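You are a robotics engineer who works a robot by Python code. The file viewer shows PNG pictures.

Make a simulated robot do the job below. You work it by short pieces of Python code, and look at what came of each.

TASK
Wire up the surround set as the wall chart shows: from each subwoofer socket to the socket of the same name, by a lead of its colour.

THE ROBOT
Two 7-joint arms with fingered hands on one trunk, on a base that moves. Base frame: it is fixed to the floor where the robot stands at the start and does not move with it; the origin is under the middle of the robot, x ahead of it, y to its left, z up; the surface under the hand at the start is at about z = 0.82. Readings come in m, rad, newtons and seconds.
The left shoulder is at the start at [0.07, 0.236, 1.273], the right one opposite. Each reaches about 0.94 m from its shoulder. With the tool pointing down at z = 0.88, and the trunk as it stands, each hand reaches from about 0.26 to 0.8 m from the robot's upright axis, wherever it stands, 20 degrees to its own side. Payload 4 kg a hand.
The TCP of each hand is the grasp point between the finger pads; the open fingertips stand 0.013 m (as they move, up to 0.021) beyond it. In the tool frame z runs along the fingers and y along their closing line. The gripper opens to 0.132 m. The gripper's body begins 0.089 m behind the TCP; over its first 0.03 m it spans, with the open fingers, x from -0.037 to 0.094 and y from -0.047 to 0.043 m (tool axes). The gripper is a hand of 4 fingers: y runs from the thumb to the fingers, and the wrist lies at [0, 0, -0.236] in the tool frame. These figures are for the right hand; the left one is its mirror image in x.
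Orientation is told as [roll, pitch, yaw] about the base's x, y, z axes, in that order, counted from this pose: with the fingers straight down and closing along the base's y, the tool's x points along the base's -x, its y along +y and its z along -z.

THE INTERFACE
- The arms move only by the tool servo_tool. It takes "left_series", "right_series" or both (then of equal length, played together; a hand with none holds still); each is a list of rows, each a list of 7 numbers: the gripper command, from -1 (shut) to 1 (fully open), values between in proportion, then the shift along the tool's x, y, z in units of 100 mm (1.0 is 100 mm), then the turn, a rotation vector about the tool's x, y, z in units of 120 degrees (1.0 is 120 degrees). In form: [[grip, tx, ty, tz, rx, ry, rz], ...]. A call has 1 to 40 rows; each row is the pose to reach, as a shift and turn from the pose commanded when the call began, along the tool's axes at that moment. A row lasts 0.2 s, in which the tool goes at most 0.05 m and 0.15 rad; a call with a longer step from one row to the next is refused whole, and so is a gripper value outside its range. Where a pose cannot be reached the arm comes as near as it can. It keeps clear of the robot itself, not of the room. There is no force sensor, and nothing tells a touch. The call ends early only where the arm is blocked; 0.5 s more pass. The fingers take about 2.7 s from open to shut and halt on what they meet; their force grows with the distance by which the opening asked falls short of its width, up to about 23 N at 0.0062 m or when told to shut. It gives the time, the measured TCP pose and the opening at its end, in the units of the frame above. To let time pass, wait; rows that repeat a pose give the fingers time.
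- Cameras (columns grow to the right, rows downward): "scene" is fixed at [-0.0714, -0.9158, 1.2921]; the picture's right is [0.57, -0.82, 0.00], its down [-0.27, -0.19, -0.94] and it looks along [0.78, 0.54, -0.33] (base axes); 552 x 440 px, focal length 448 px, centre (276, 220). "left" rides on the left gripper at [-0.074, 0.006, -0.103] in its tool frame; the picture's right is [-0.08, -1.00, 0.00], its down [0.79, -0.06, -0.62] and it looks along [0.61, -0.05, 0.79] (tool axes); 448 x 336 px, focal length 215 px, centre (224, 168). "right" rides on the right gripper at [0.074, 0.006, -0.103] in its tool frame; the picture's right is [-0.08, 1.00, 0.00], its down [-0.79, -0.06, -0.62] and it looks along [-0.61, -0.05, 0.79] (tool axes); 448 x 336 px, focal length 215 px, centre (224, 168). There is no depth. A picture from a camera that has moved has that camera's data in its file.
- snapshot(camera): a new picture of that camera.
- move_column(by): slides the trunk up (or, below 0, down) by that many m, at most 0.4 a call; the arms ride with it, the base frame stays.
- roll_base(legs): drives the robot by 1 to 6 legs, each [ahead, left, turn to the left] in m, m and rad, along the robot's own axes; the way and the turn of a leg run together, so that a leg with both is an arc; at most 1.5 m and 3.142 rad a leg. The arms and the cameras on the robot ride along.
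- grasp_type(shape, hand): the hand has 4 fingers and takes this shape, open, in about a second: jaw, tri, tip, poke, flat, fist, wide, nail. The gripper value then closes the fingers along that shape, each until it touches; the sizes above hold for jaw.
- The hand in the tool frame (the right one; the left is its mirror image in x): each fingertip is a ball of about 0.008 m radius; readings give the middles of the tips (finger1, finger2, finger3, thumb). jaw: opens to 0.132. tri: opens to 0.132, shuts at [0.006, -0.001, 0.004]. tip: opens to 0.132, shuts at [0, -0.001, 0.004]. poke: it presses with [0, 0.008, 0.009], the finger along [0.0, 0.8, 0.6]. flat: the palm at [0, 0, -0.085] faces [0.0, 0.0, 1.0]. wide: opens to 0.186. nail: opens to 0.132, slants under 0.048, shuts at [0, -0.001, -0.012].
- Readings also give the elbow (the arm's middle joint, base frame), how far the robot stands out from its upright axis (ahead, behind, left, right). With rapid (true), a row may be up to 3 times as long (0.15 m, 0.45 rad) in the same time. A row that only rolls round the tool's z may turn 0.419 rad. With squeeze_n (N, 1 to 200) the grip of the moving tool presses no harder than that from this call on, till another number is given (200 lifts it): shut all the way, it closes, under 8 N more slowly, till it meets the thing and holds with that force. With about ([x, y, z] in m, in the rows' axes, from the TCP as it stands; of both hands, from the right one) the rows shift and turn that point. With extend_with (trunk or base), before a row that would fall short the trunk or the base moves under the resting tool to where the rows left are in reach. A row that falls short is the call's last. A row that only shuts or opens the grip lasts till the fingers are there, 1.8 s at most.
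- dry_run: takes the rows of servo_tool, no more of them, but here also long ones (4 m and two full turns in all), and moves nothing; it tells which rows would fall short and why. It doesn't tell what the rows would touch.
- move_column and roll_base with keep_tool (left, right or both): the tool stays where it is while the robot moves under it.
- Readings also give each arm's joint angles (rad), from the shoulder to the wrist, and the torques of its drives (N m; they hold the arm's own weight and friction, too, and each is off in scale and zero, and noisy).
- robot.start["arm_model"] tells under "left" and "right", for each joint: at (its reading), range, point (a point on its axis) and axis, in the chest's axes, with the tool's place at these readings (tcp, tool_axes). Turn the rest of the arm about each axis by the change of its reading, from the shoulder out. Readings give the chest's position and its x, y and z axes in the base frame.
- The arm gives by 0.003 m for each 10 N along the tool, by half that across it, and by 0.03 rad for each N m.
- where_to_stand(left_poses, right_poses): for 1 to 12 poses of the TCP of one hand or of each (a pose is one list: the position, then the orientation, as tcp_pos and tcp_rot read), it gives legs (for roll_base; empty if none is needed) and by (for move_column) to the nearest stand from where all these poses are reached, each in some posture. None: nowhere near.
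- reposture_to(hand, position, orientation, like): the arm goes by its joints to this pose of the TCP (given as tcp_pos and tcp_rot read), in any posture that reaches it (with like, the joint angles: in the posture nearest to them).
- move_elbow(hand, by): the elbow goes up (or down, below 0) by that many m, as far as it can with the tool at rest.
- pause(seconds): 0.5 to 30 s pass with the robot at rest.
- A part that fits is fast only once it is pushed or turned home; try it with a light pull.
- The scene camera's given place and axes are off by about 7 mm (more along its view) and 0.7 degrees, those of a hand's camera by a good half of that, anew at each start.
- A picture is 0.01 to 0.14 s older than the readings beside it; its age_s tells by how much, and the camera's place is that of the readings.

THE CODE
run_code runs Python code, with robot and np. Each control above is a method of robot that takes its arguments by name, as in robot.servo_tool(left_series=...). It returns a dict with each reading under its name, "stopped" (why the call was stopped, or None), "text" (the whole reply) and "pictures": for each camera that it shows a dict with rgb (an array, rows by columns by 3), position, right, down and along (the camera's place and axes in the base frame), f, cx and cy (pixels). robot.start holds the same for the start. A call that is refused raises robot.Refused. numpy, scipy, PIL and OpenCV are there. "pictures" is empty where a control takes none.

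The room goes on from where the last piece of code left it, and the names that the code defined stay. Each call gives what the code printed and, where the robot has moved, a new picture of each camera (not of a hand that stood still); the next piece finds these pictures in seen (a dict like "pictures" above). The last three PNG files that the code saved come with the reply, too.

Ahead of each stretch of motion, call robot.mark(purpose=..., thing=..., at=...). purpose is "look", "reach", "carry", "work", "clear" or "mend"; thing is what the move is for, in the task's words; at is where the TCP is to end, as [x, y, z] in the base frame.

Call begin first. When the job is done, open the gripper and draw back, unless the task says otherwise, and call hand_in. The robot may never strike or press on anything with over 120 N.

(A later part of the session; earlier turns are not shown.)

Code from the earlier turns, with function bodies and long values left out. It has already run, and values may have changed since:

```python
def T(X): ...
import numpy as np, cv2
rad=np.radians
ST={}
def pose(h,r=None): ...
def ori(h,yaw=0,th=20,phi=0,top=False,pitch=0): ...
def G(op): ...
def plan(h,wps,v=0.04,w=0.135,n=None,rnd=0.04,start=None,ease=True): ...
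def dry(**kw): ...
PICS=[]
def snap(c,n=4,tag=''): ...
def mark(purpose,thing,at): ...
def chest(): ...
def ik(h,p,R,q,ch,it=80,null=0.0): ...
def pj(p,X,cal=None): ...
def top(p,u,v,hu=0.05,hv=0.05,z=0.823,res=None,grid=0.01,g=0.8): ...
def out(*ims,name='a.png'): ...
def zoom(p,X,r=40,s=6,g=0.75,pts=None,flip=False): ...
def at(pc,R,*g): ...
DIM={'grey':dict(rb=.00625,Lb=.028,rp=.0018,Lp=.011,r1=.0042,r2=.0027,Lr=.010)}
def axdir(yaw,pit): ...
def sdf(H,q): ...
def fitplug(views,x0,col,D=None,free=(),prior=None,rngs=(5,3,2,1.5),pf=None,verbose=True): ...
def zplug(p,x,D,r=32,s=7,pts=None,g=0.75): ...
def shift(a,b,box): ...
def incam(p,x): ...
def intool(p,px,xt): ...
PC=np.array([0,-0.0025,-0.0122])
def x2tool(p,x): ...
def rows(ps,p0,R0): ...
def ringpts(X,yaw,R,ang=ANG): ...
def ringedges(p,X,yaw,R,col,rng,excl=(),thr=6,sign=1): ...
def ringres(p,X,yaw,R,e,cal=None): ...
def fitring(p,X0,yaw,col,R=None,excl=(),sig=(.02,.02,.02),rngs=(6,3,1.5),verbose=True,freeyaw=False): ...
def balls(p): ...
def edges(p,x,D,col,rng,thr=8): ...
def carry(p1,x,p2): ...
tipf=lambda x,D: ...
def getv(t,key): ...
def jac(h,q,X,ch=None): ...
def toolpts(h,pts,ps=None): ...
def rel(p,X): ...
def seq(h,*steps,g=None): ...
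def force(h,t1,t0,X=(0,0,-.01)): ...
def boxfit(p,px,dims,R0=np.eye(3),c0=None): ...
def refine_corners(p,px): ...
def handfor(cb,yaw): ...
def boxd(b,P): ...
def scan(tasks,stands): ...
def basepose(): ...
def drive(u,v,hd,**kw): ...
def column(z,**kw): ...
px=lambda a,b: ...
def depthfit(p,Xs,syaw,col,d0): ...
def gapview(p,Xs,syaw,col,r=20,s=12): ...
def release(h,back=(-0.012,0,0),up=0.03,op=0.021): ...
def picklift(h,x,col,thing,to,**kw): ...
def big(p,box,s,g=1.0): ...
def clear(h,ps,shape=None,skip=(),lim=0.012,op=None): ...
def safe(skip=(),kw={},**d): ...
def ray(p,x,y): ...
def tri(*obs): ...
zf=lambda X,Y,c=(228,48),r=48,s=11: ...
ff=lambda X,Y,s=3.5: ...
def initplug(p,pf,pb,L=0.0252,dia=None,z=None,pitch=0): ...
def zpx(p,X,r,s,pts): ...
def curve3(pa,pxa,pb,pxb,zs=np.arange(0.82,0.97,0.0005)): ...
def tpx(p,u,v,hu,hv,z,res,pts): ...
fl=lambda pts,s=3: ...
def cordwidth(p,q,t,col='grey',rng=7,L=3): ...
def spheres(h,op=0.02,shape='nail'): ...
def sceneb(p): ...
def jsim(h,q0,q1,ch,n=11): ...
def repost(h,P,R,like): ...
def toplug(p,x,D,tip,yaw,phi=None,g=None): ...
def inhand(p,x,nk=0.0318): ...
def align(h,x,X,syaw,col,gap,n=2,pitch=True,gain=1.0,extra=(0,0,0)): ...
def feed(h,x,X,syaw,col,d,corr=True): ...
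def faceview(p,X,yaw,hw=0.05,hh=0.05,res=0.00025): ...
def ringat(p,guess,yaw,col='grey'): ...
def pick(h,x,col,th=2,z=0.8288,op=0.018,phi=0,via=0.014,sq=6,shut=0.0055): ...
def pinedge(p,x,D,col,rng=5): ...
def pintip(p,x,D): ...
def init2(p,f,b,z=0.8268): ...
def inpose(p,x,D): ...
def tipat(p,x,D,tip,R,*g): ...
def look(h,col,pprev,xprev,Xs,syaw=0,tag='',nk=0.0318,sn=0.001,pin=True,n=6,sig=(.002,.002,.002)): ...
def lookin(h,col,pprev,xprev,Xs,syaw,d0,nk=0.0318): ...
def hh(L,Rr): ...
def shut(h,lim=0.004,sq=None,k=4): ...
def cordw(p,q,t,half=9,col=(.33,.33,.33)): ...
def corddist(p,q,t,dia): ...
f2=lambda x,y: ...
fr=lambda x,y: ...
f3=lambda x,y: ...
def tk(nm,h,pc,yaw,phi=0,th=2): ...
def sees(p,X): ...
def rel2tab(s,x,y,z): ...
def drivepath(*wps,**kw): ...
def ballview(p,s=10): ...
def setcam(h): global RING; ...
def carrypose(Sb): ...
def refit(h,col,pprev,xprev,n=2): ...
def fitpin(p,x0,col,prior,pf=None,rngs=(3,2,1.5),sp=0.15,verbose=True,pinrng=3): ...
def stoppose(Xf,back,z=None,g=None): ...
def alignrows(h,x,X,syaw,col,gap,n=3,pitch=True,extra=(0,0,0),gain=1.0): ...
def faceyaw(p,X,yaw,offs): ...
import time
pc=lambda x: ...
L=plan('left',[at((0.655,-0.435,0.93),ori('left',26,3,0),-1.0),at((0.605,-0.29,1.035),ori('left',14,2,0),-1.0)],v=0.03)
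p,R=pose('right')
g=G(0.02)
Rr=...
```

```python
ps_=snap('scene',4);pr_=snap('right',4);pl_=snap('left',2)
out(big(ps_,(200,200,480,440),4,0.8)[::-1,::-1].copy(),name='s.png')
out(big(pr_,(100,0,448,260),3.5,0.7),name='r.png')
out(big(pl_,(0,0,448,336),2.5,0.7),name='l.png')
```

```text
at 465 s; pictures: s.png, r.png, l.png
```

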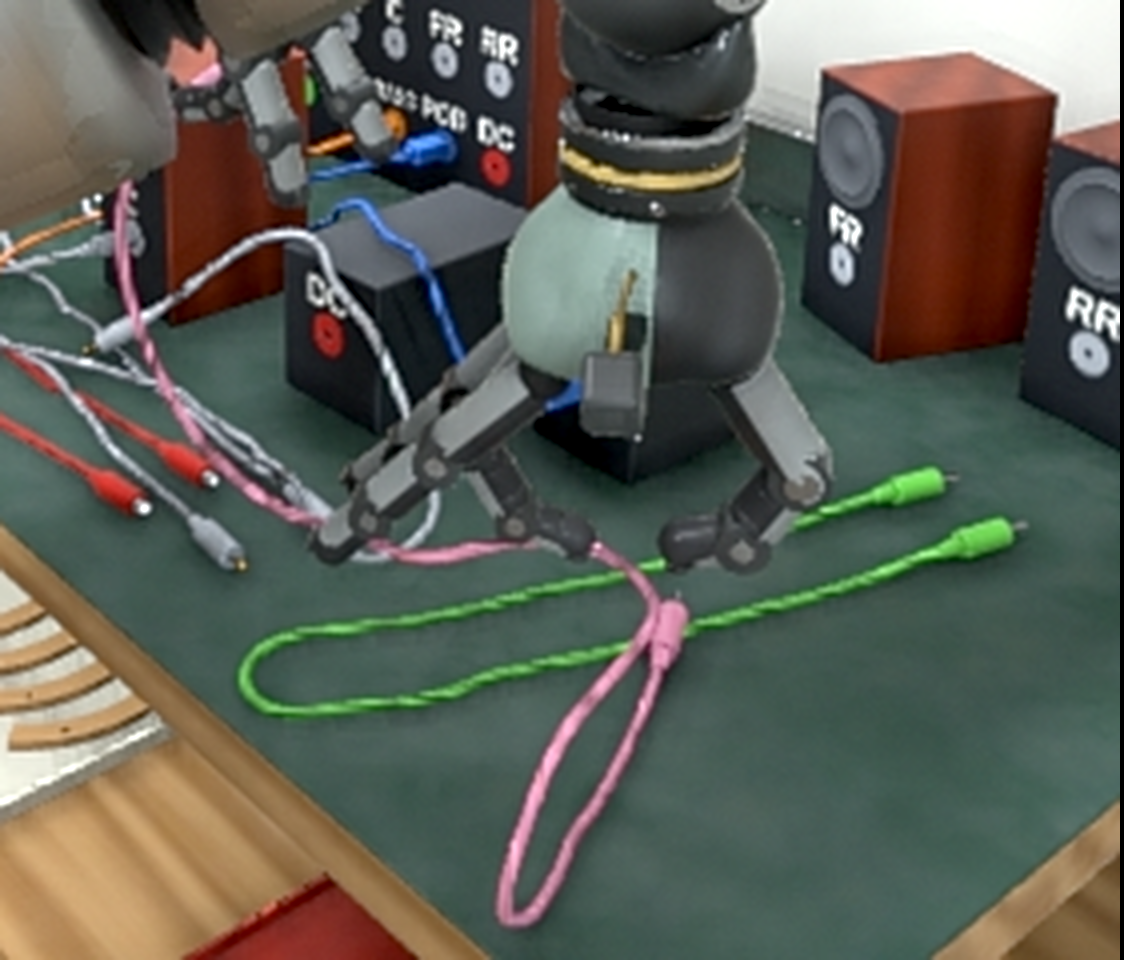

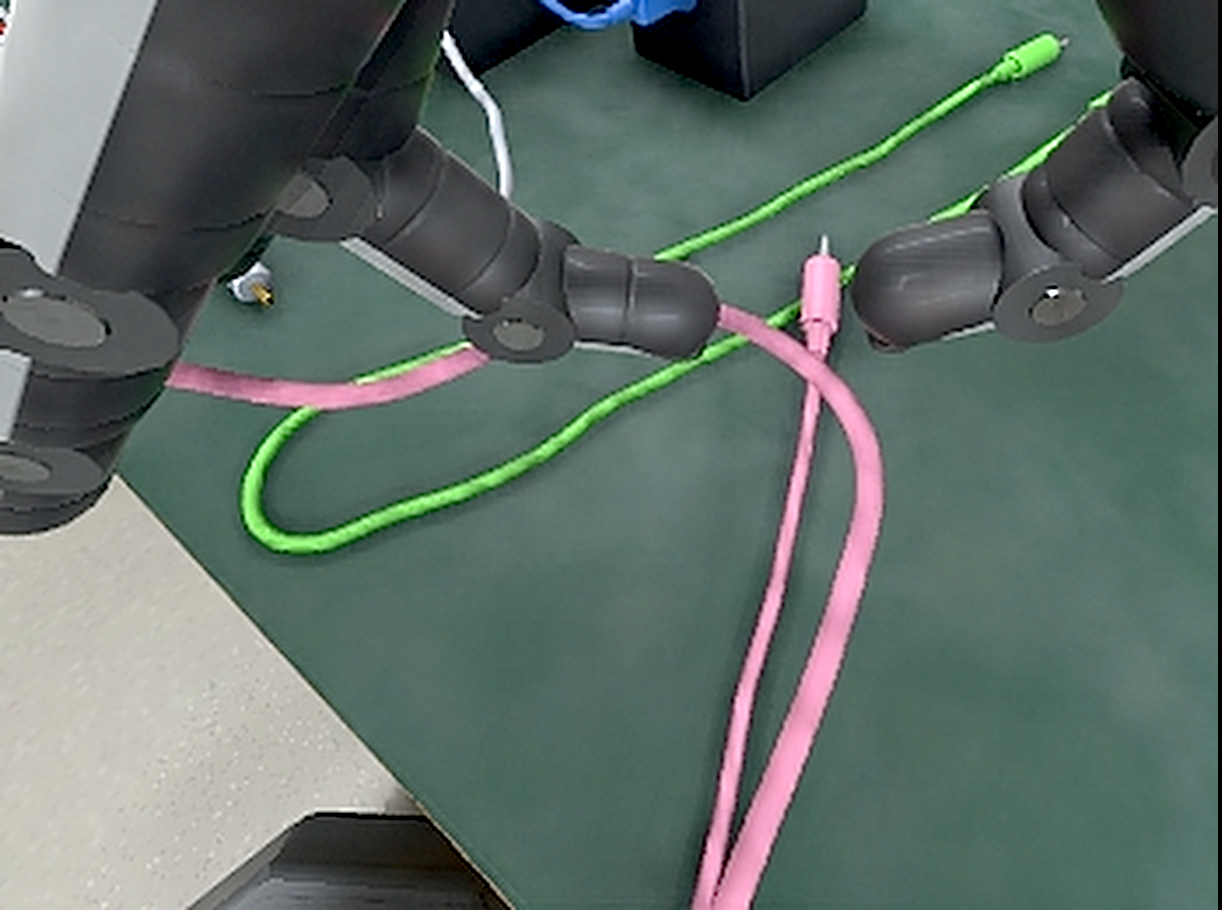

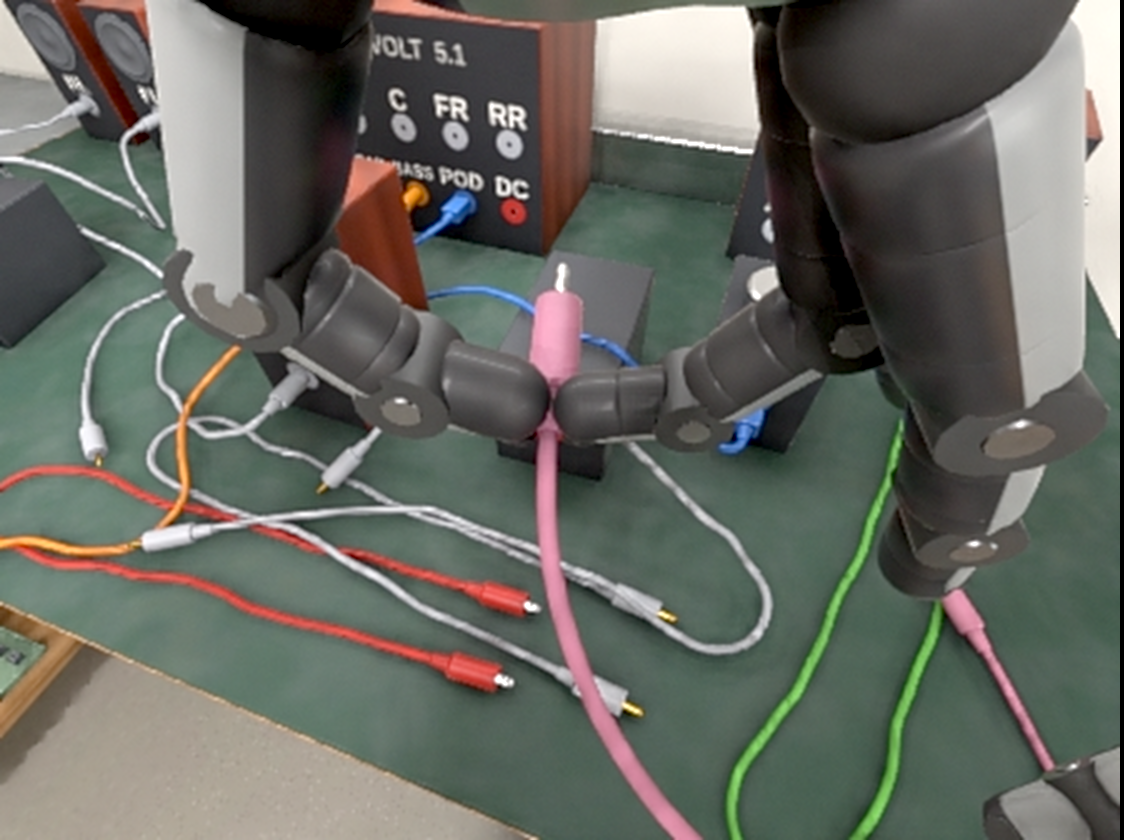

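```python
pa_=np.array([(380,550),(420,556),(470,549),(520,543),(595,547),(630,570),(655,605),(640,650),(590,700),(550,760),(520,850),(508,900)])/4+[200,200]-.5
pb_=np.array([448,260])-np.array([(175,375),(250,388),(330,397),(400,385),(480,355),(600,315),(720,318),(780,345),(840,400),(870,480),(850,580),(810,700),(770,820),(735,905)])/3.5-.5
C_=curve3(pr_,pb_,sceneb(ps_),pa_)
P,R=pose('right');print('tips',(P+np.array(ST['right_fingertips'])@R.T).round(3))
print(((C_-P)@R).round(3))
```

```text
[ 0.5687 -0.4682  0.9275] 6.07
[ 0.5747 -0.4655  0.915 ] 0.67
[ 0.5812 -0.4789  0.916 ] 0.11
[ 0.5881 -0.4908  0.921 ] 0.09
[ 0.5991 -0.4968  0.9215] 0.01
[ 0.6173 -0.505   0.9195] 0.11
[ 0.6241 -0.5263  0.9265] 0.24
[ 0.6268 -0.536   0.924 ] 0.08
[ 0.6246 -0.5487  0.922 ] 0.04
[ 0.619  -0.558   0.9155] 0.06
[ 0.6066 -0.5627  0.9095] 0.08
[ 0.5782 -0.5734  0.966 ] 0.01
[ 0.5762 -0.5705  0.911 ] 0.11
[ 0.5676 -0.5717  0.906 ] 0.03
tips [[ 0.544 -0.469  0.927]
 [ 0.616 -0.519  0.927]
 [ 0.584 -0.445  0.924]
 [ 0.641 -0.548  0.928]]
[[ 0.004  0.088 -0.012]
 [-0.002  0.087  0.001]
 [ 0.002  0.072 -0.001]
 [ 0.004  0.059 -0.006]
 [-0.001  0.047 -0.006]
 [-0.009  0.029 -0.004]
 [-0.001  0.008 -0.011]
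 [ 0.003 -0.001 -0.009]
 [ 0.013 -0.009 -0.007]
 [ 0.023 -0.013 -0.001]
 [ 0.036 -0.008  0.005]
 [ 0.063  0.002 -0.053]
 [ 0.064  0.005  0.002]
 [ 0.072  0.01   0.007]]
at 465 s; pictures: none, as the robot has not moved
```

```python
mark('clear','pink lead',[0.635,-0.525,0.95])
g=G(0.07)
Rr=[(a,b,g) for a,b,c in plan('right',[at((0.633,-0.527,0.95),ori('right',34,2,0))],n=5)]
hh([pose('left')+(-1,)],Rr)
r=safe(right=Rr)
```

```text
hands apart 0.057 at row 4 (spare-spare)
right 5 rows; near: 
t 466.4 rows 5 err mm [ 1.2  0.7 -1.1] deg [-0.27  0.09 -0.22]
right tcp [ 0.6332 -0.524   0.9367] z [ 0.027  0.015 -1.   ] y [-0.556  0.831 -0.003] open 0.0703 q [ 1.98  0.32 -1.93  2.06 -1.17  0.2   0.92] elbow [ 0.53 -0.78  1.35]
at 466 s; pictures: scene, right
```

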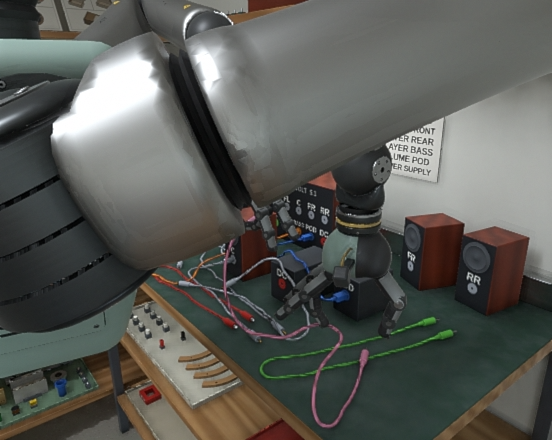

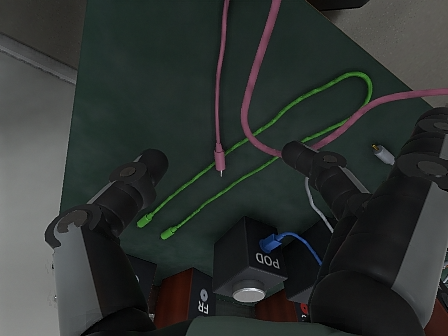

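```python
ps_=snap('scene',8);pr_=snap('right',6);pl_=snap('left',2)
P,R=pose('right');tp=P+np.array(ST['right_fingertips'])@R.T;print(tp,ST['right_fingertips'])
out(zoom(sceneb(ps_),tp[1],45,10,0.6),name='s.png')
out(zoom(pr_,tp[1],50,9,0.6,flip=True),name='r.png')
print(pj(pl_,tp))
```

```text
[[ 0.5561 -0.4514  0.9485]
 [ 0.6099 -0.4879  0.9329]
 [ 0.5944 -0.4259  0.9491]
 [ 0.6576 -0.5601  0.934 ]] [[0.0233, 0.1031, -0.0128], [-0.0006, 0.0429, 0.0037], [-0.0227, 0.103, -0.012], [-0.0002, -0.0436, 0.0028]]
[[ -12.8867  -55.3044]
 [ -26.919    24.2975]
 [  48.6351   35.5198]
 [-110.5647   58.0872]]
at 466 s; pictures: s.png, r.png
```

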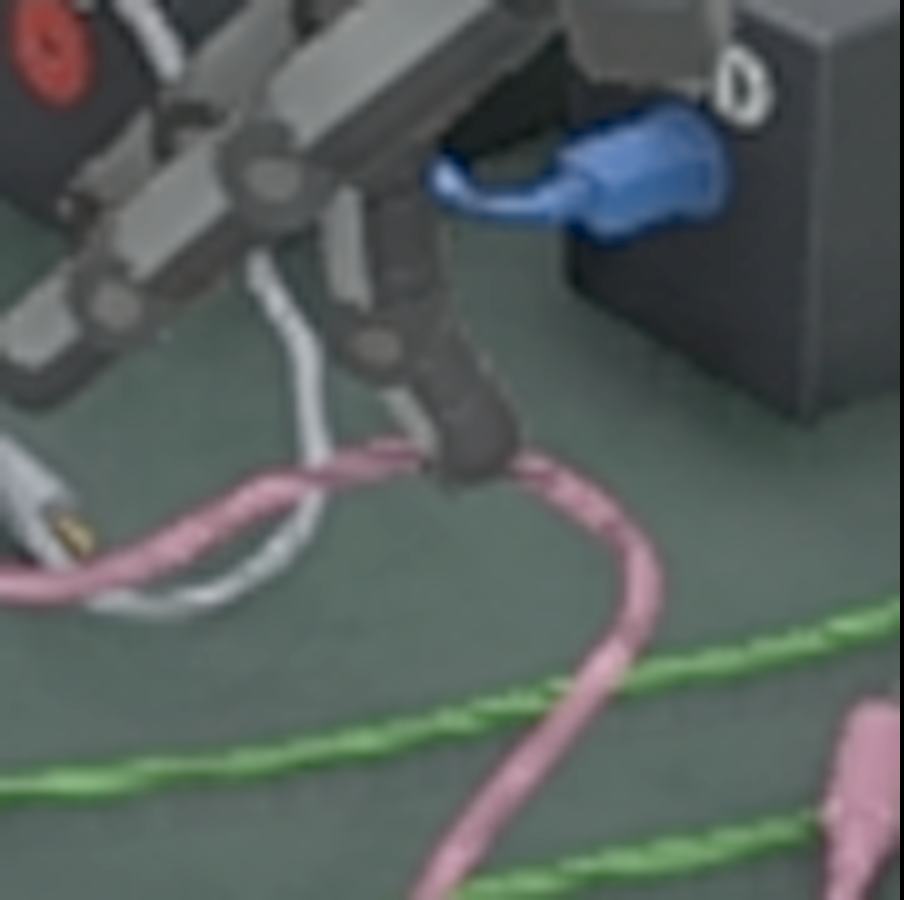

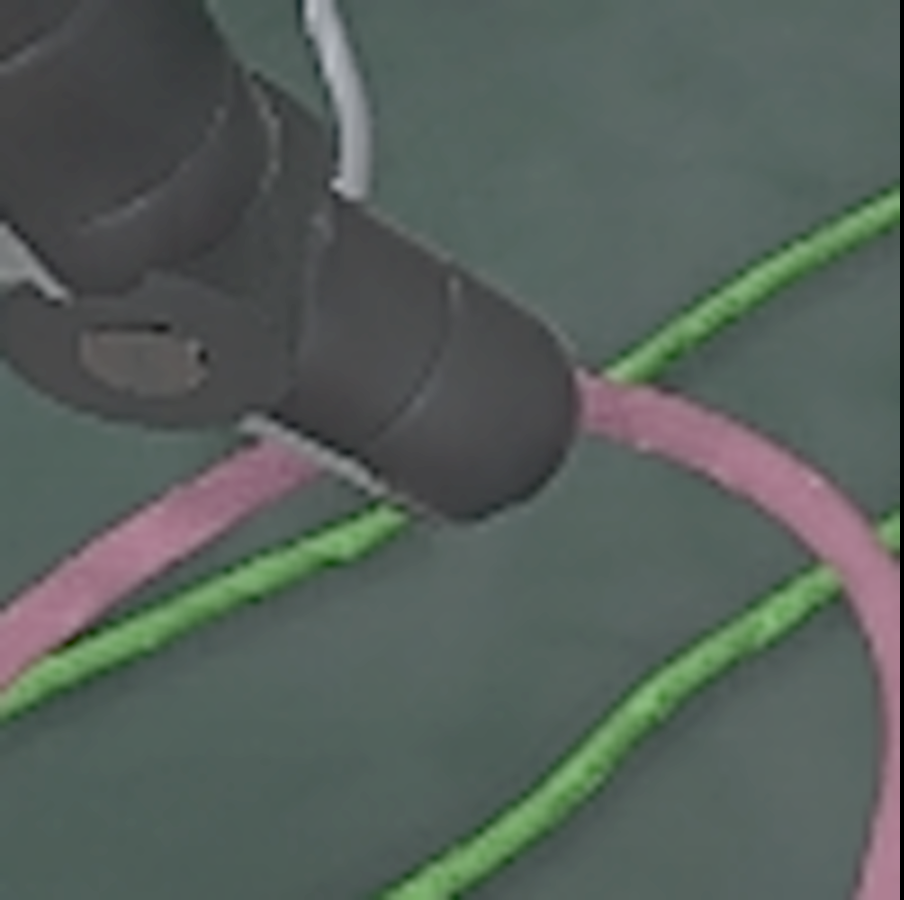

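```python
mark('mend','pink lead',[0.575,-0.565,0.95])
g=G(0.07)
Rr=[(a,b,g) for a,b,c in plan('right',[at((0.572,-0.562,0.945),ori('right',34,-20,0))],v=0.03)]
hh([pose('left')+(-1,)],Rr)
r=safe(right=Rr)
```

```text
hands apart 0.062 at row 0 (spare-spare)
right 5 rows; near: 
t 467.9 rows 5 err mm [-0.4  0.1  0.1] deg [ 0.02 -0.13 -0.02]
right tcp [ 0.5667 -0.5622  0.9336] z [-0.282 -0.191 -0.94 ] y [-0.559  0.829 -0.001] open 0.07 q [ 2.05  0.18 -2.07  2.01 -1.23  0.54  0.9 ] elbow [ 0.54 -0.74  1.36]
at 468 s; pictures: scene, right
```

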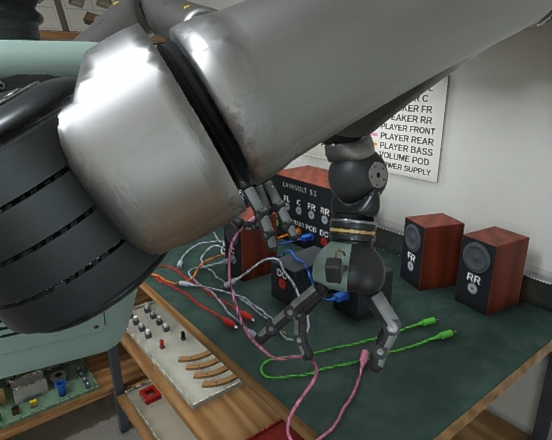

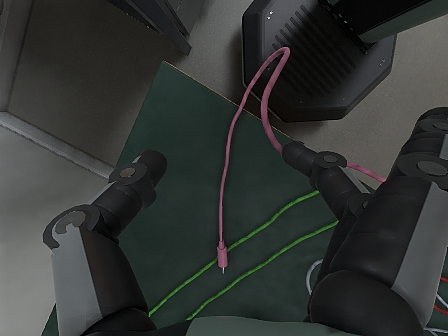

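```python
ps_=snap('scene',10);pr_=snap('right',6)
P,R=pose('right');tp=P+np.array(ST['right_fingertips'])@R.T;print(tp,ST['right_fingertips'])
out(zoom(sceneb(ps_),tp[1],30,15,0.55),name='s.png')
out(zoom(pr_,tp[1],45,10,0.55,flip=True),name='r.png')
print(ST['time'])
```

```text
[[ 0.4945 -0.4865  0.9535]
 [ 0.5422 -0.527   0.9299]
 [ 0.5302 -0.4625  0.9371]
 [ 0.5911 -0.6001  0.9313]] [[0.0233, 0.1031, -0.0128], [-0.0006, 0.0429, 0.0037], [-0.0227, 0.103, -0.012], [0.0001, -0.0451, 0.0025]]
467.9
at 468 s; pictures: s.png, r.png
```

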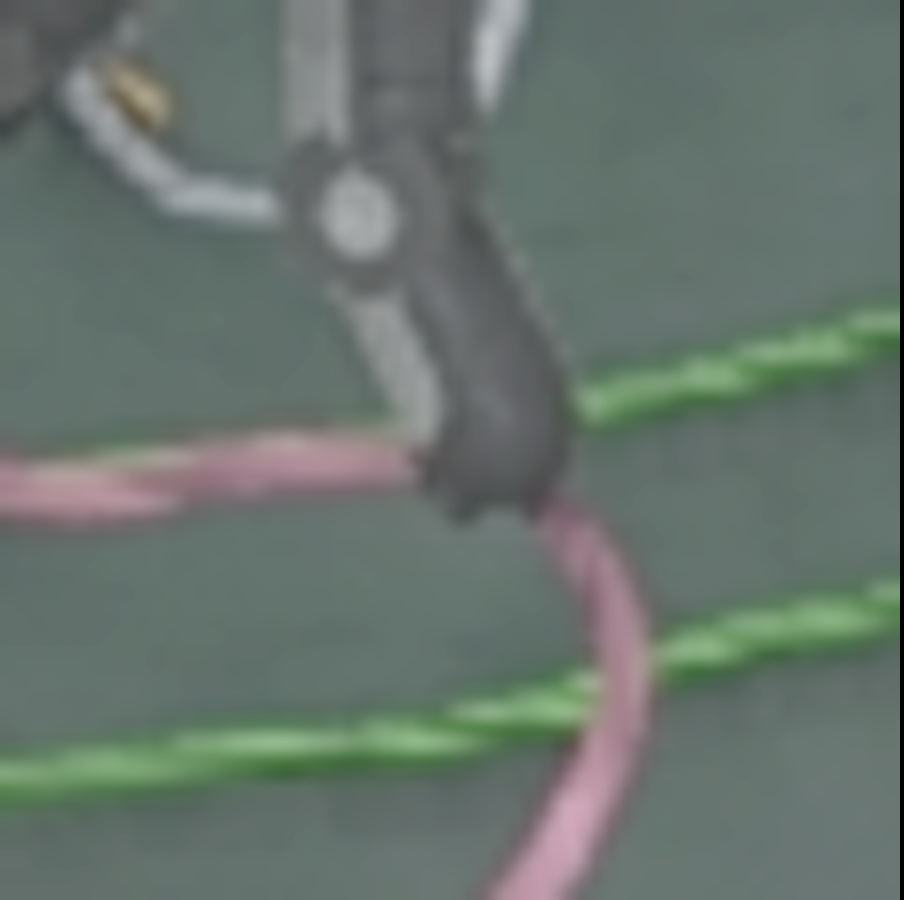

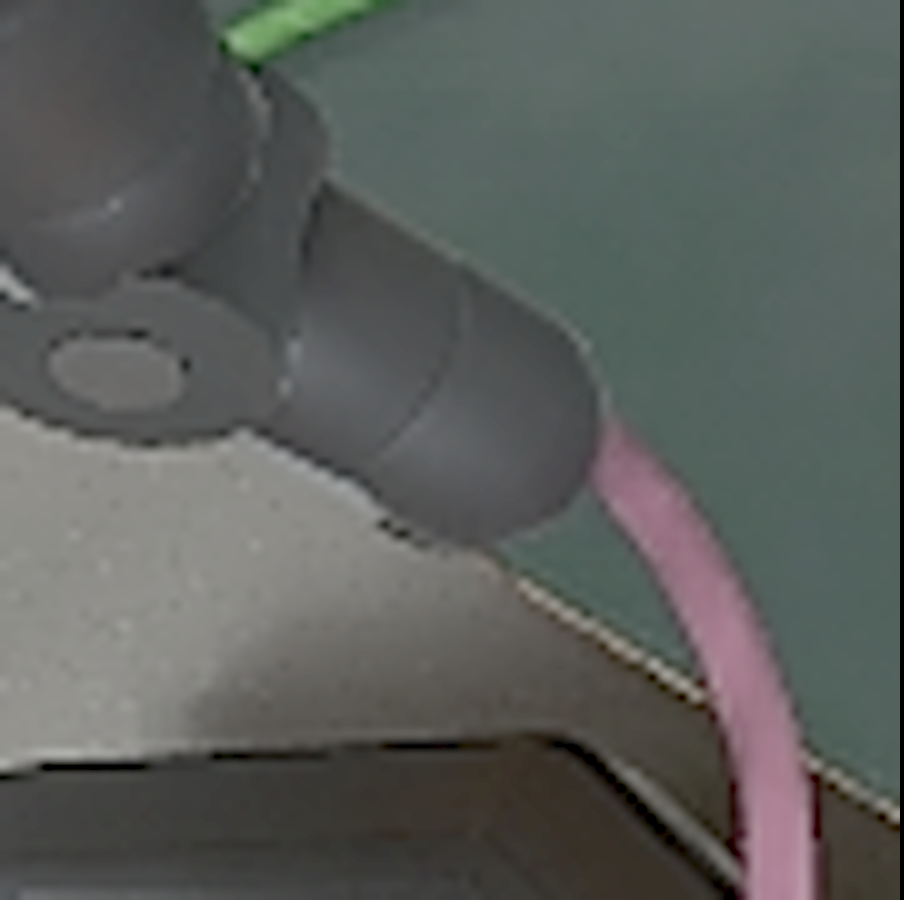

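```python
js=[p for p in PICS if p['cam']=='right' and 'tips' in p and p['tips'][0][1]<0.085]
print(len(js),[(p['id'],p['t'],p['tips'][1].round(3).tolist()) for p in js][:6],[(p['id'],p['t'],p['tips'][1].round(3).tolist()) for p in js][-3:])
p0=robot.start['pictures']
ims=[]
for p in (js[0],js[-1]):
    P,R=p['pose'];tp=P+p['tips']@R.T
    ims+=[zoom(p,tp[3],35,6,0.55,flip=True),zoom(p,tp[1],35,6,0.55,flip=True)]
out(*ims,name='r.png')
sc=[p for p in PICS if p['cam']=='scene'][0]
tp=T(np.array(robot.start['right_tcp_pos']))
out(zoom(sceneb(sc),tp,50,9,0.55),name='s.png')
```

```text
61 [(1, 0.0, [0.0, 0.073, 0.005]), (4, 11.7, [0.0, 0.073, 0.005]), (7, 14.7, [0.0, 0.073, 0.005]), (24, 34.6, [0.0, 0.073, 0.005]), (28, 38.2, [0.0, 0.073, 0.005]), (30, 41.0, [-0.0, 0.065, 0.004])] [(308, 445.6, [-0.0, 0.006, -0.01]), (310, 449.0, [-0.0, 0.006, -0.01]), (318, 454.4, [-0.0, 0.006, -0.01])]
at 468 s; pictures: r.png, s.png
```

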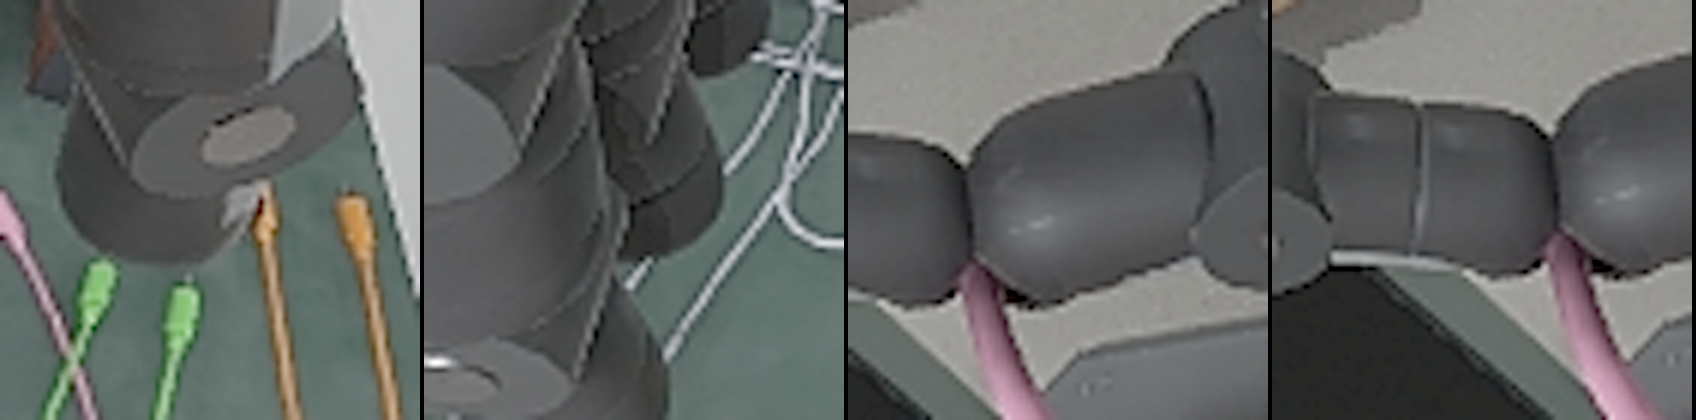

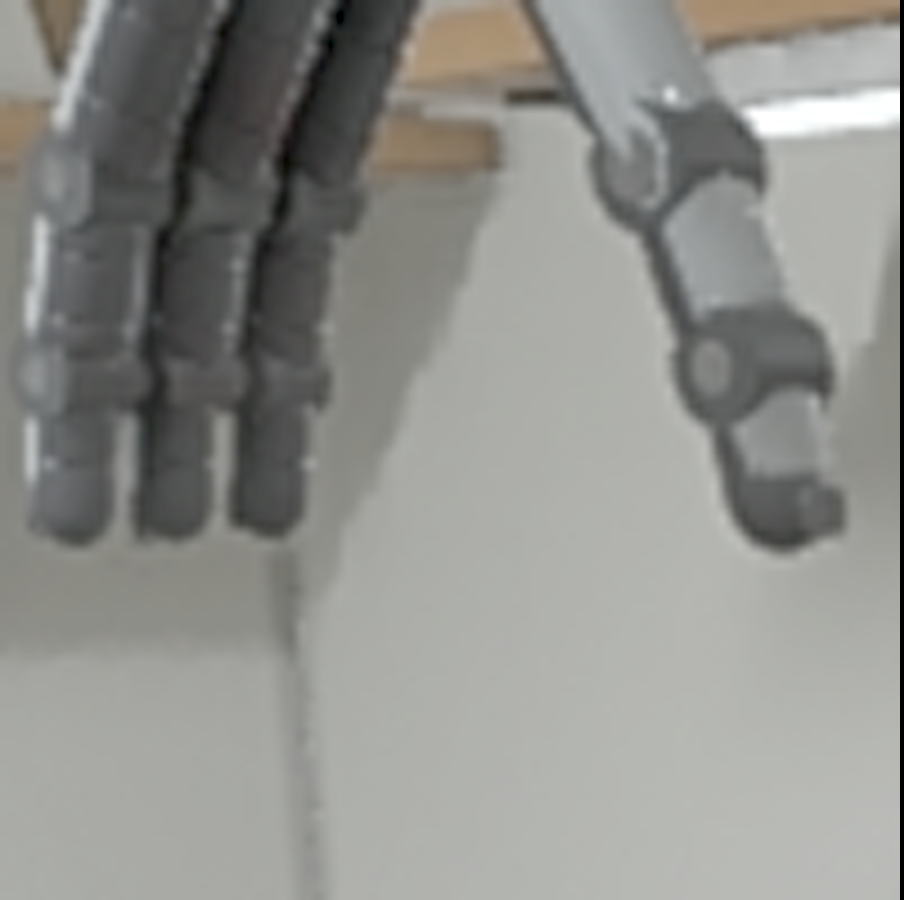

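```python
pl_=snap('left',2)
out(big(ps_,(200,200,400,400),5,0.8)[::-1,::-1].copy(),name='s.png')
out(big(pl_,(0,0,448,336),2,0.7)[::-1,::-1].copy(),name='l.png')
```

```text
at 468 s; pictures: s.png, l.png
```

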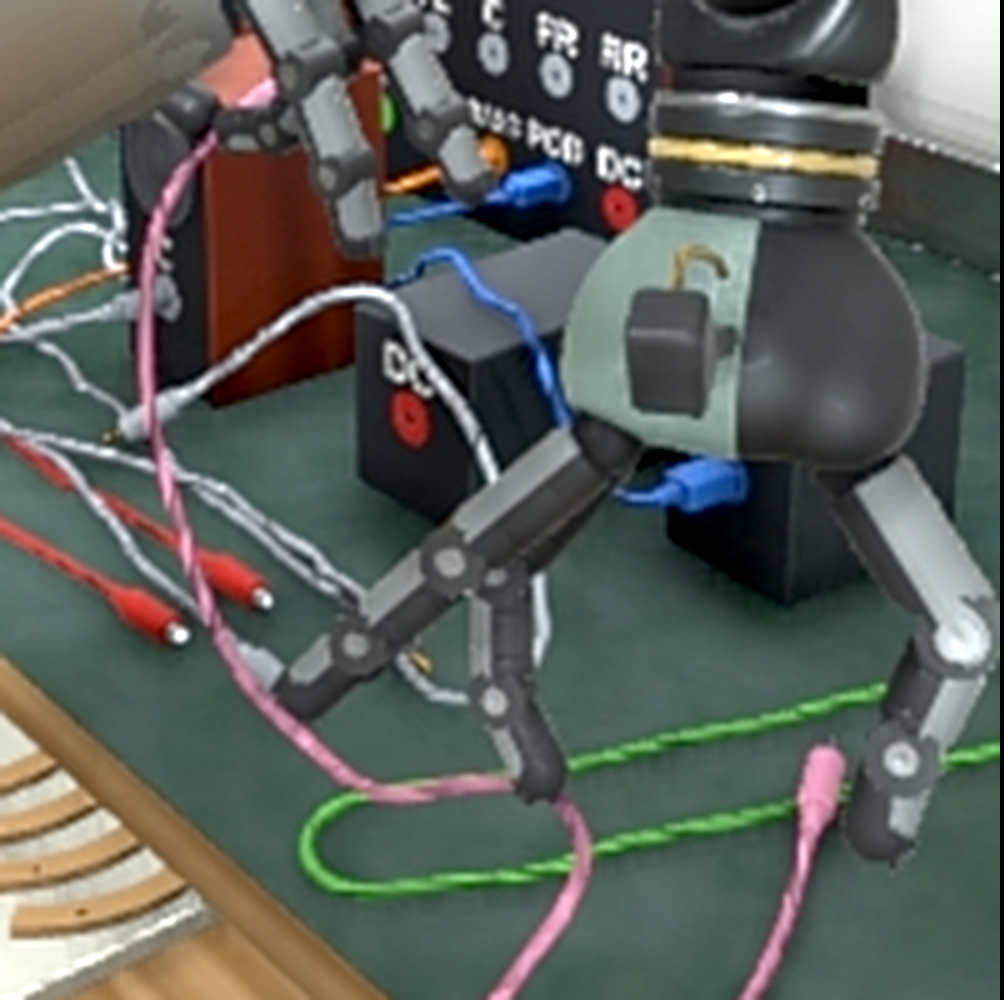

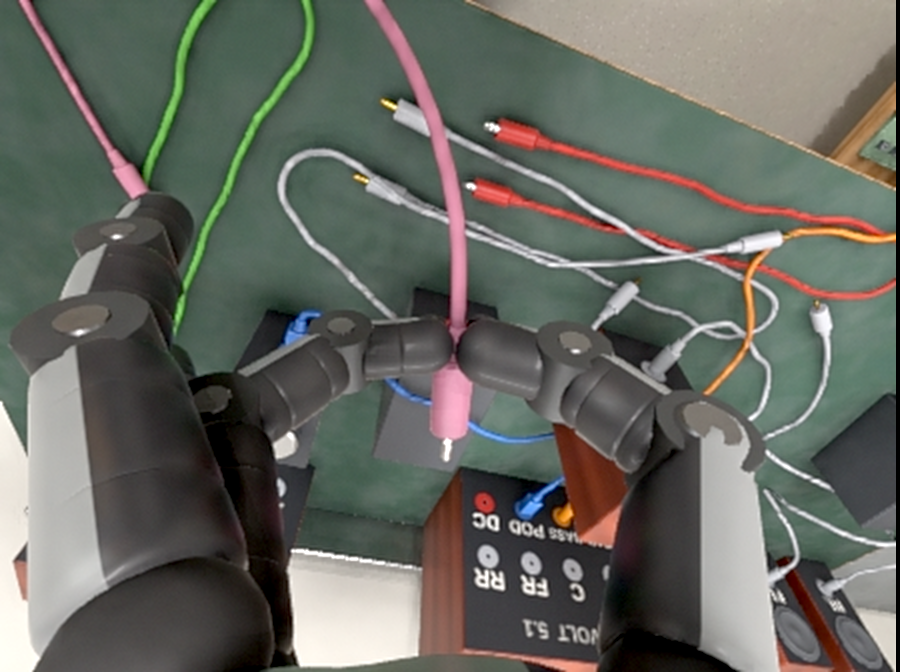

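```python
g=G(0.07)
Rr=[(a,b,g) for a,b,c in plan('right',[at((0.575,-0.575,0.985),ori('right',68,26,0))],v=0.03)]
L=plan('left',[at((0.605,-0.24,0.935),ori('left',45,2,0),-1.0)],n=len(Rr))
f2=np.array(ST['right_fingertips'][1])
print([round(float(np.linalg.norm(pc(a)-(b[0]+b[1]@f2))),3) for a,b in zip(L,Rr)]);hh(L,Rr)
q=np.array(ST['right_joint angles'])
for p,R,_ in Rr: q,e,pts=ik('right',p,R,q,chest())
print(q.round(2),e,pts[3])
mark('mend','pink lead',[0.575,-0.575,0.985])
r=safe(left=L,right=Rr)
```

```text
[0.267, 0.27, 0.275, 0.281, 0.289, 0.299, 0.309, 0.317, 0.321]
hands apart 0.098 at row 0 (spare-palm)
[ 2.11  0.94 -2.07  2.45 -0.84  0.12  0.12] 1.1691343682600994e-06 [ 0.3866 -0.9362  1.3258]
left 9 rows; near: 
right 9 rows; near: 
t 470.2 rows 9 err mm [-0.2  0.6 -1.2] deg [-0.16 -0.33 -0.13]
left tcp [ 0.6068 -0.2409  0.9216] z [ 0.03   0.022 -0.999] y [ 0.705 -0.709  0.006] open 0.0001 q [ 2.1   0.87 -2.13  2.51 -1.25  0.05  2.55] elbow [0.6  0.02 1.33]
t 470.2 rows 9 err mm [-0.8 -0.3  1.6] deg [ 0.26 -0.16 -0.2 ]
right tcp [ 0.5739 -0.5694  0.9756] z [ 0.168  0.41  -0.896] y [-0.926  0.378 -0.001] open 0.07 q [ 2.1   0.94 -2.06  2.46 -0.85  0.1   0.13] elbow [ 0.39 -0.94  1.32]
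at 470 s; pictures: scene, right, left
```

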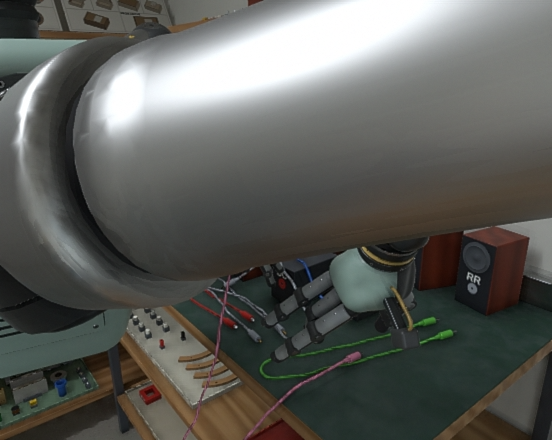

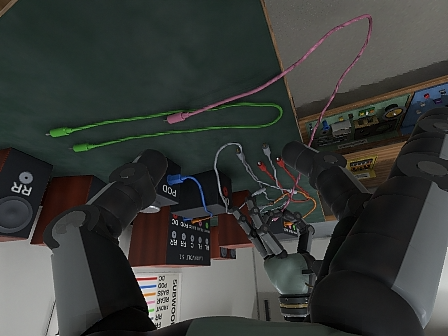

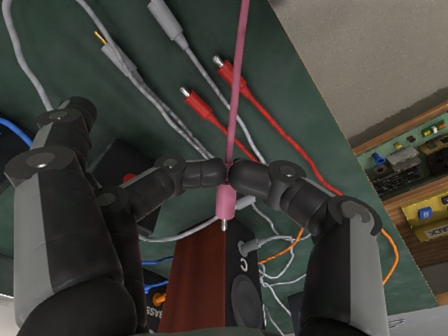

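```python
time.sleep(1.0);pr_=snap('right',3);ps_=snap('scene',2);print(ST['time'])
out(top(pr_,0.64,-0.48,0.13,0.13,z=0.826,grid=0.02),top(sceneb(ps_),0.64,-0.48,0.13,0.13,z=0.826,grid=0.02))
out(big(pr_,(0,0,448,336),2.5,0.7),name='r.png')
```

```text
470.2
at 473 s; pictures: a.png, r.png
```

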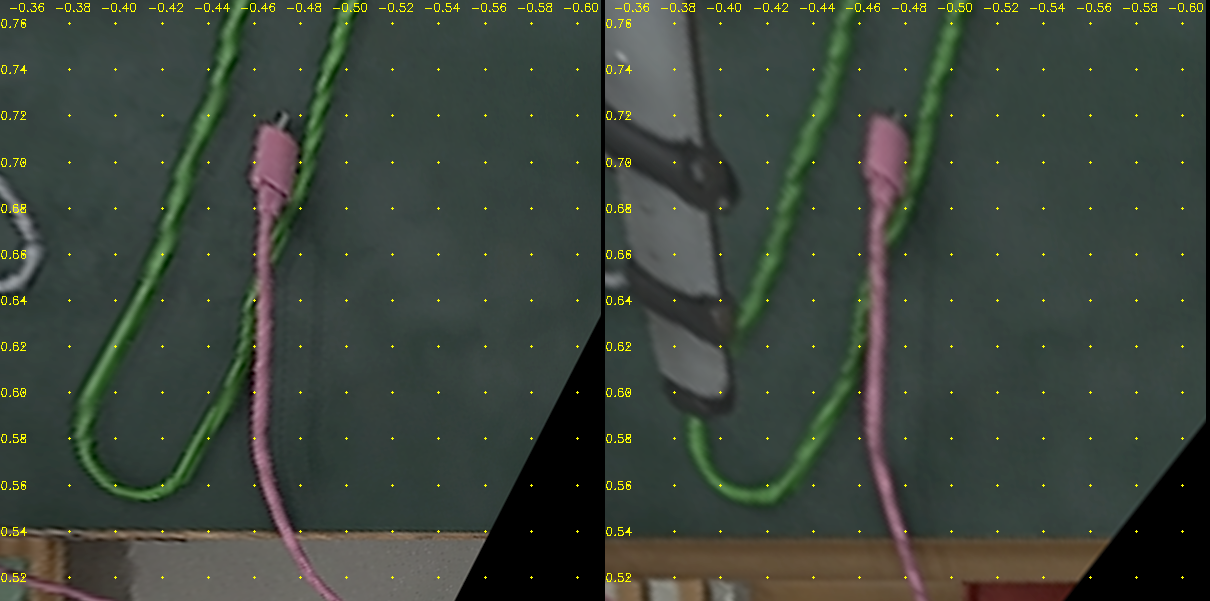

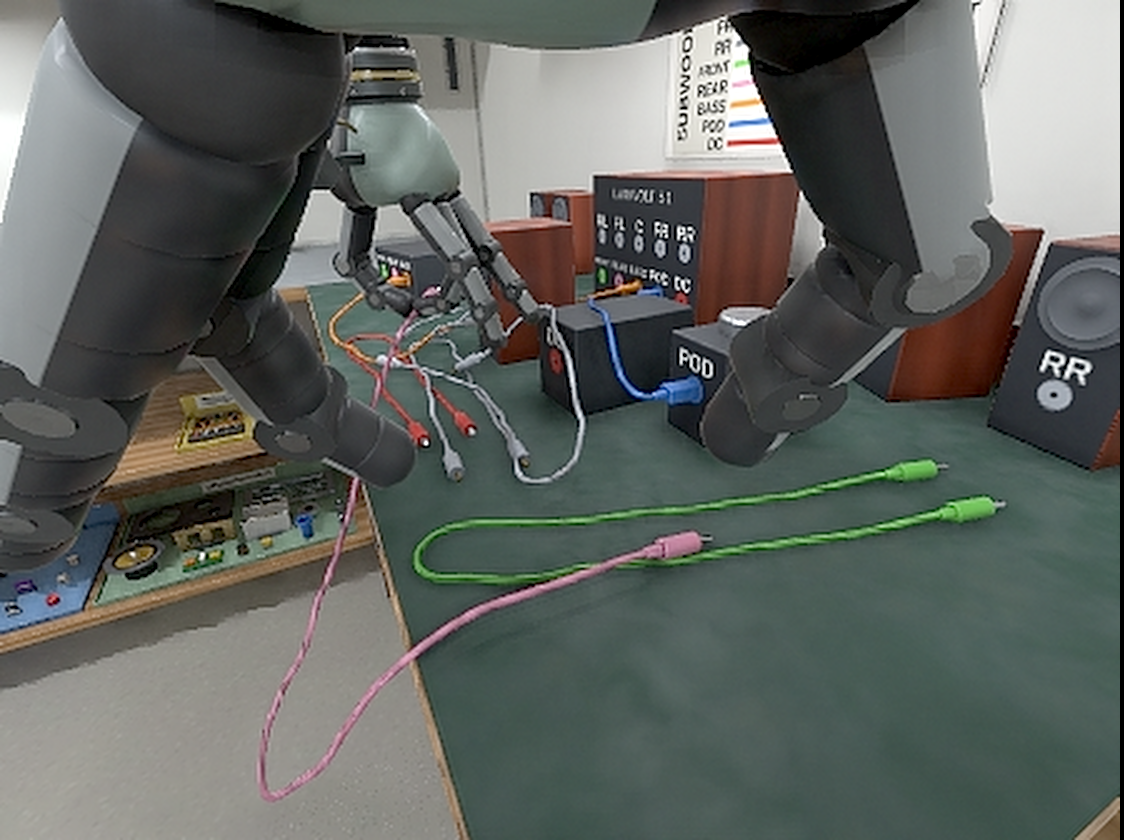

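```python
g=G(0.018)
Rr=plan('right',[at((0.665,-0.485,0.93),ori('right',10,6,0),g),at((0.682,-0.466,0.875),ori('right',-8,2,0),g)],v=0.03)
L=plan('left',[at((0.60,-0.17,1.07),ori('left',14,2,0),-1.0)],n=len(Rr))
hh(L,Rr)
mark('reach','pink lead plug',[0.682,-0.466,0.875])
r=safe(left=L,right=Rr)
time.sleep(.8);pr_=snap('right',3);ps_=snap('scene',2)
out(top(pr_,0.68,-0.46,0.08,0.08,z=0.826,grid=0.01),top(sceneb(ps_),0.68,-0.46,0.08,0.08,z=0.826,grid=0.01))
```

```text
hands apart 0.104 at row 5 (spare-spare)
left 12 rows; near: 
right 12 rows; near: 
left hand would fall short: row 2, 3, 4, 5, 6, 7, 8, 9, 10, 11, 12 (row 2: joint 4, 5 at its end (1 is at the shoulder); short by 0.011 m and 0.035 rad; the last pose is in reach with the trunk moved by -0.05 m; with extend_with the robot looks for a place from which the rows are in reach)
left fingertips at the last pose, as no
Traceback (most recent call last):
  File "code295", line 6, in <module>
    r=safe(left=L,right=Rr)
RuntimeError: NOT MOVED
at 473 s; pictures: scene
```

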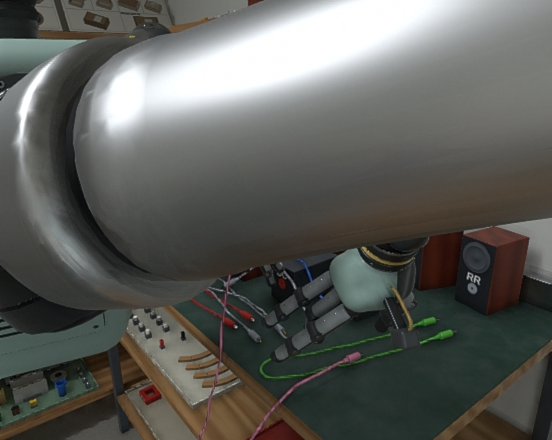

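```python
for tgt in [(0.64,-0.17,1.05),(0.66,-0.16,1.05),(0.68,-0.15,1.05)]:
    L=plan('left',[at(tgt,ori('left',14,2,0),-1.0)],n=len(Rr));t=dry(left=L,right=Rr);print(tgt,t[:150])
    if t.startswith('every row'): break
hh(L,Rr)
mark('reach','pink lead plug',[0.682,-0.466,0.875])
r=safe(left=L,right=Rr)
time.sleep(.8);pr_=snap('right',3);ps_=snap('scene',2)
out(top(pr_,0.68,-0.46,0.08,0.08,z=0.826,grid=0.01),top(sceneb(ps_),0.68,-0.46,0.08,0.08,z=0.826,grid=0.01))
```

```text
(0.64, -0.17, 1.05) every row is in reach
left fingertips at the last pose, as now bent (base frame): [[0.537, -0.429, 1.033], [0.563, -0.36, 1.049], [0.582, -0.443, 1.04
hands apart 0.099 at row 6 (spare-spare)
left 12 rows; near: 
right 12 rows; near: 
t 476.1 rows 12 err mm [-0.2 -2.1  0.5] deg [ 0.02 -0.06  0.39]
left tcp [ 0.6408 -0.1744  1.0383] z [ 0.035  0.009 -0.999] y [ 0.248 -0.969  0.   ] open 0.0001 q [ 2.52  1.1  -2.17  2.43 -1.47  0.43  1.68] elbow [0.52 0.09 1.36]
t 476.1 rows 12 err mm [0.6 0.1 0.8] deg [-0.1   0.53  0.3 ]
right tcp [ 0.6834 -0.4635  0.8636] z [ 0.025 -0.006 -1.   ] y [ 0.134  0.991 -0.003] open 0.0179 q [ 1.81  0.07 -2.01  1.74 -1.12  0.14  1.58] elbow [ 0.58 -0.7   1.3 ]
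at 476 s; pictures: scene, right, left, a.png
```

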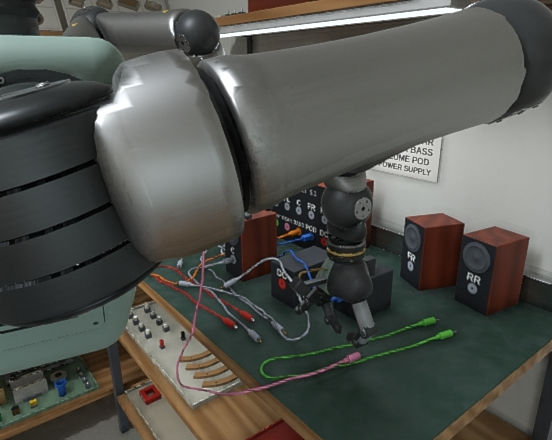

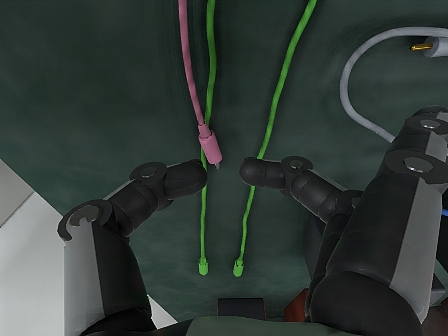

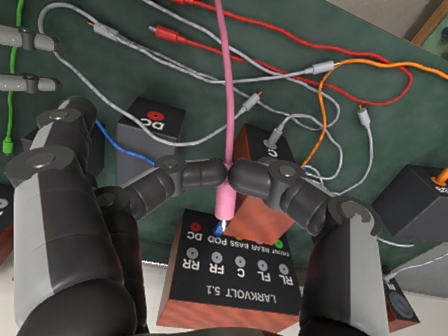

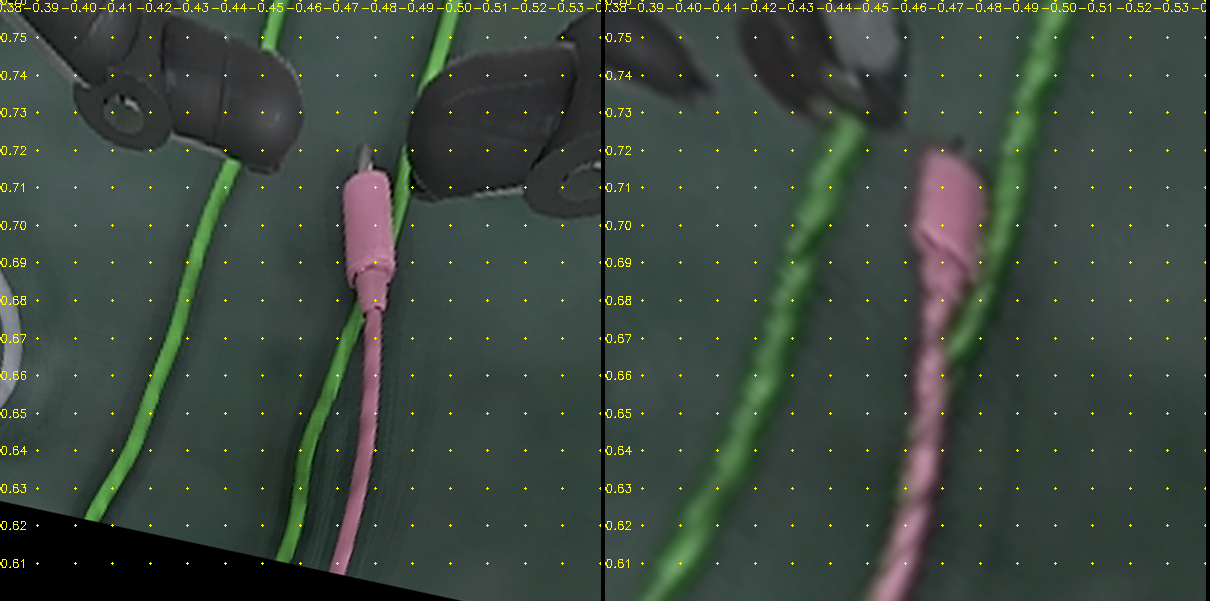

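```python
setcam('right');time.sleep(.5);pr_=snap('right',6);ps_=snap('scene',6)
x0=np.array([0.712,-0.477,0.828,rad(3),rad(-15)])
xr,_=fitplug([pr_],x0,'pink',prior=[.01,.01,.01,.3,.3],rngs=(6,4,2,1.5))
xr2,_=fitplug([pr_,sceneb(ps_)],xr,'pink',prior=[.01,.01,.01,.3,.3],rngs=(4,2,1.5))
for x in(xr,xr2): print('neck',x[:3]-axdir(*x[3:5])*0.0318,'tip',tipf(x,DIM['pink']))
out(zplug(pr_,xr2,DIM['pink'],36,7),zplug(sceneb(ps_),xr2,DIM['pink'],25,10))
```

```text
plug front [ 0.7069 -0.4769  0.8292] yaw,pitch [  0.7 -10.7] sd mm [1.01 0.26 1.19] [0.6 1.9] n [85] mad [0.12] {}
plug front [ 0.7067 -0.4768  0.8297] yaw,pitch [ 1.1 -9. ] sd mm [0.32 0.12 0.38] [0.4 1.3] n [85, 26] mad [0.12, 0.11] {}
neck [ 0.6757 -0.4773  0.835 ] tip [ 0.7207 -0.4767  0.8266]
neck [ 0.6753 -0.4774  0.8347] tip [ 0.7205 -0.4765  0.8275]
at 476 s; pictures: a.png
```

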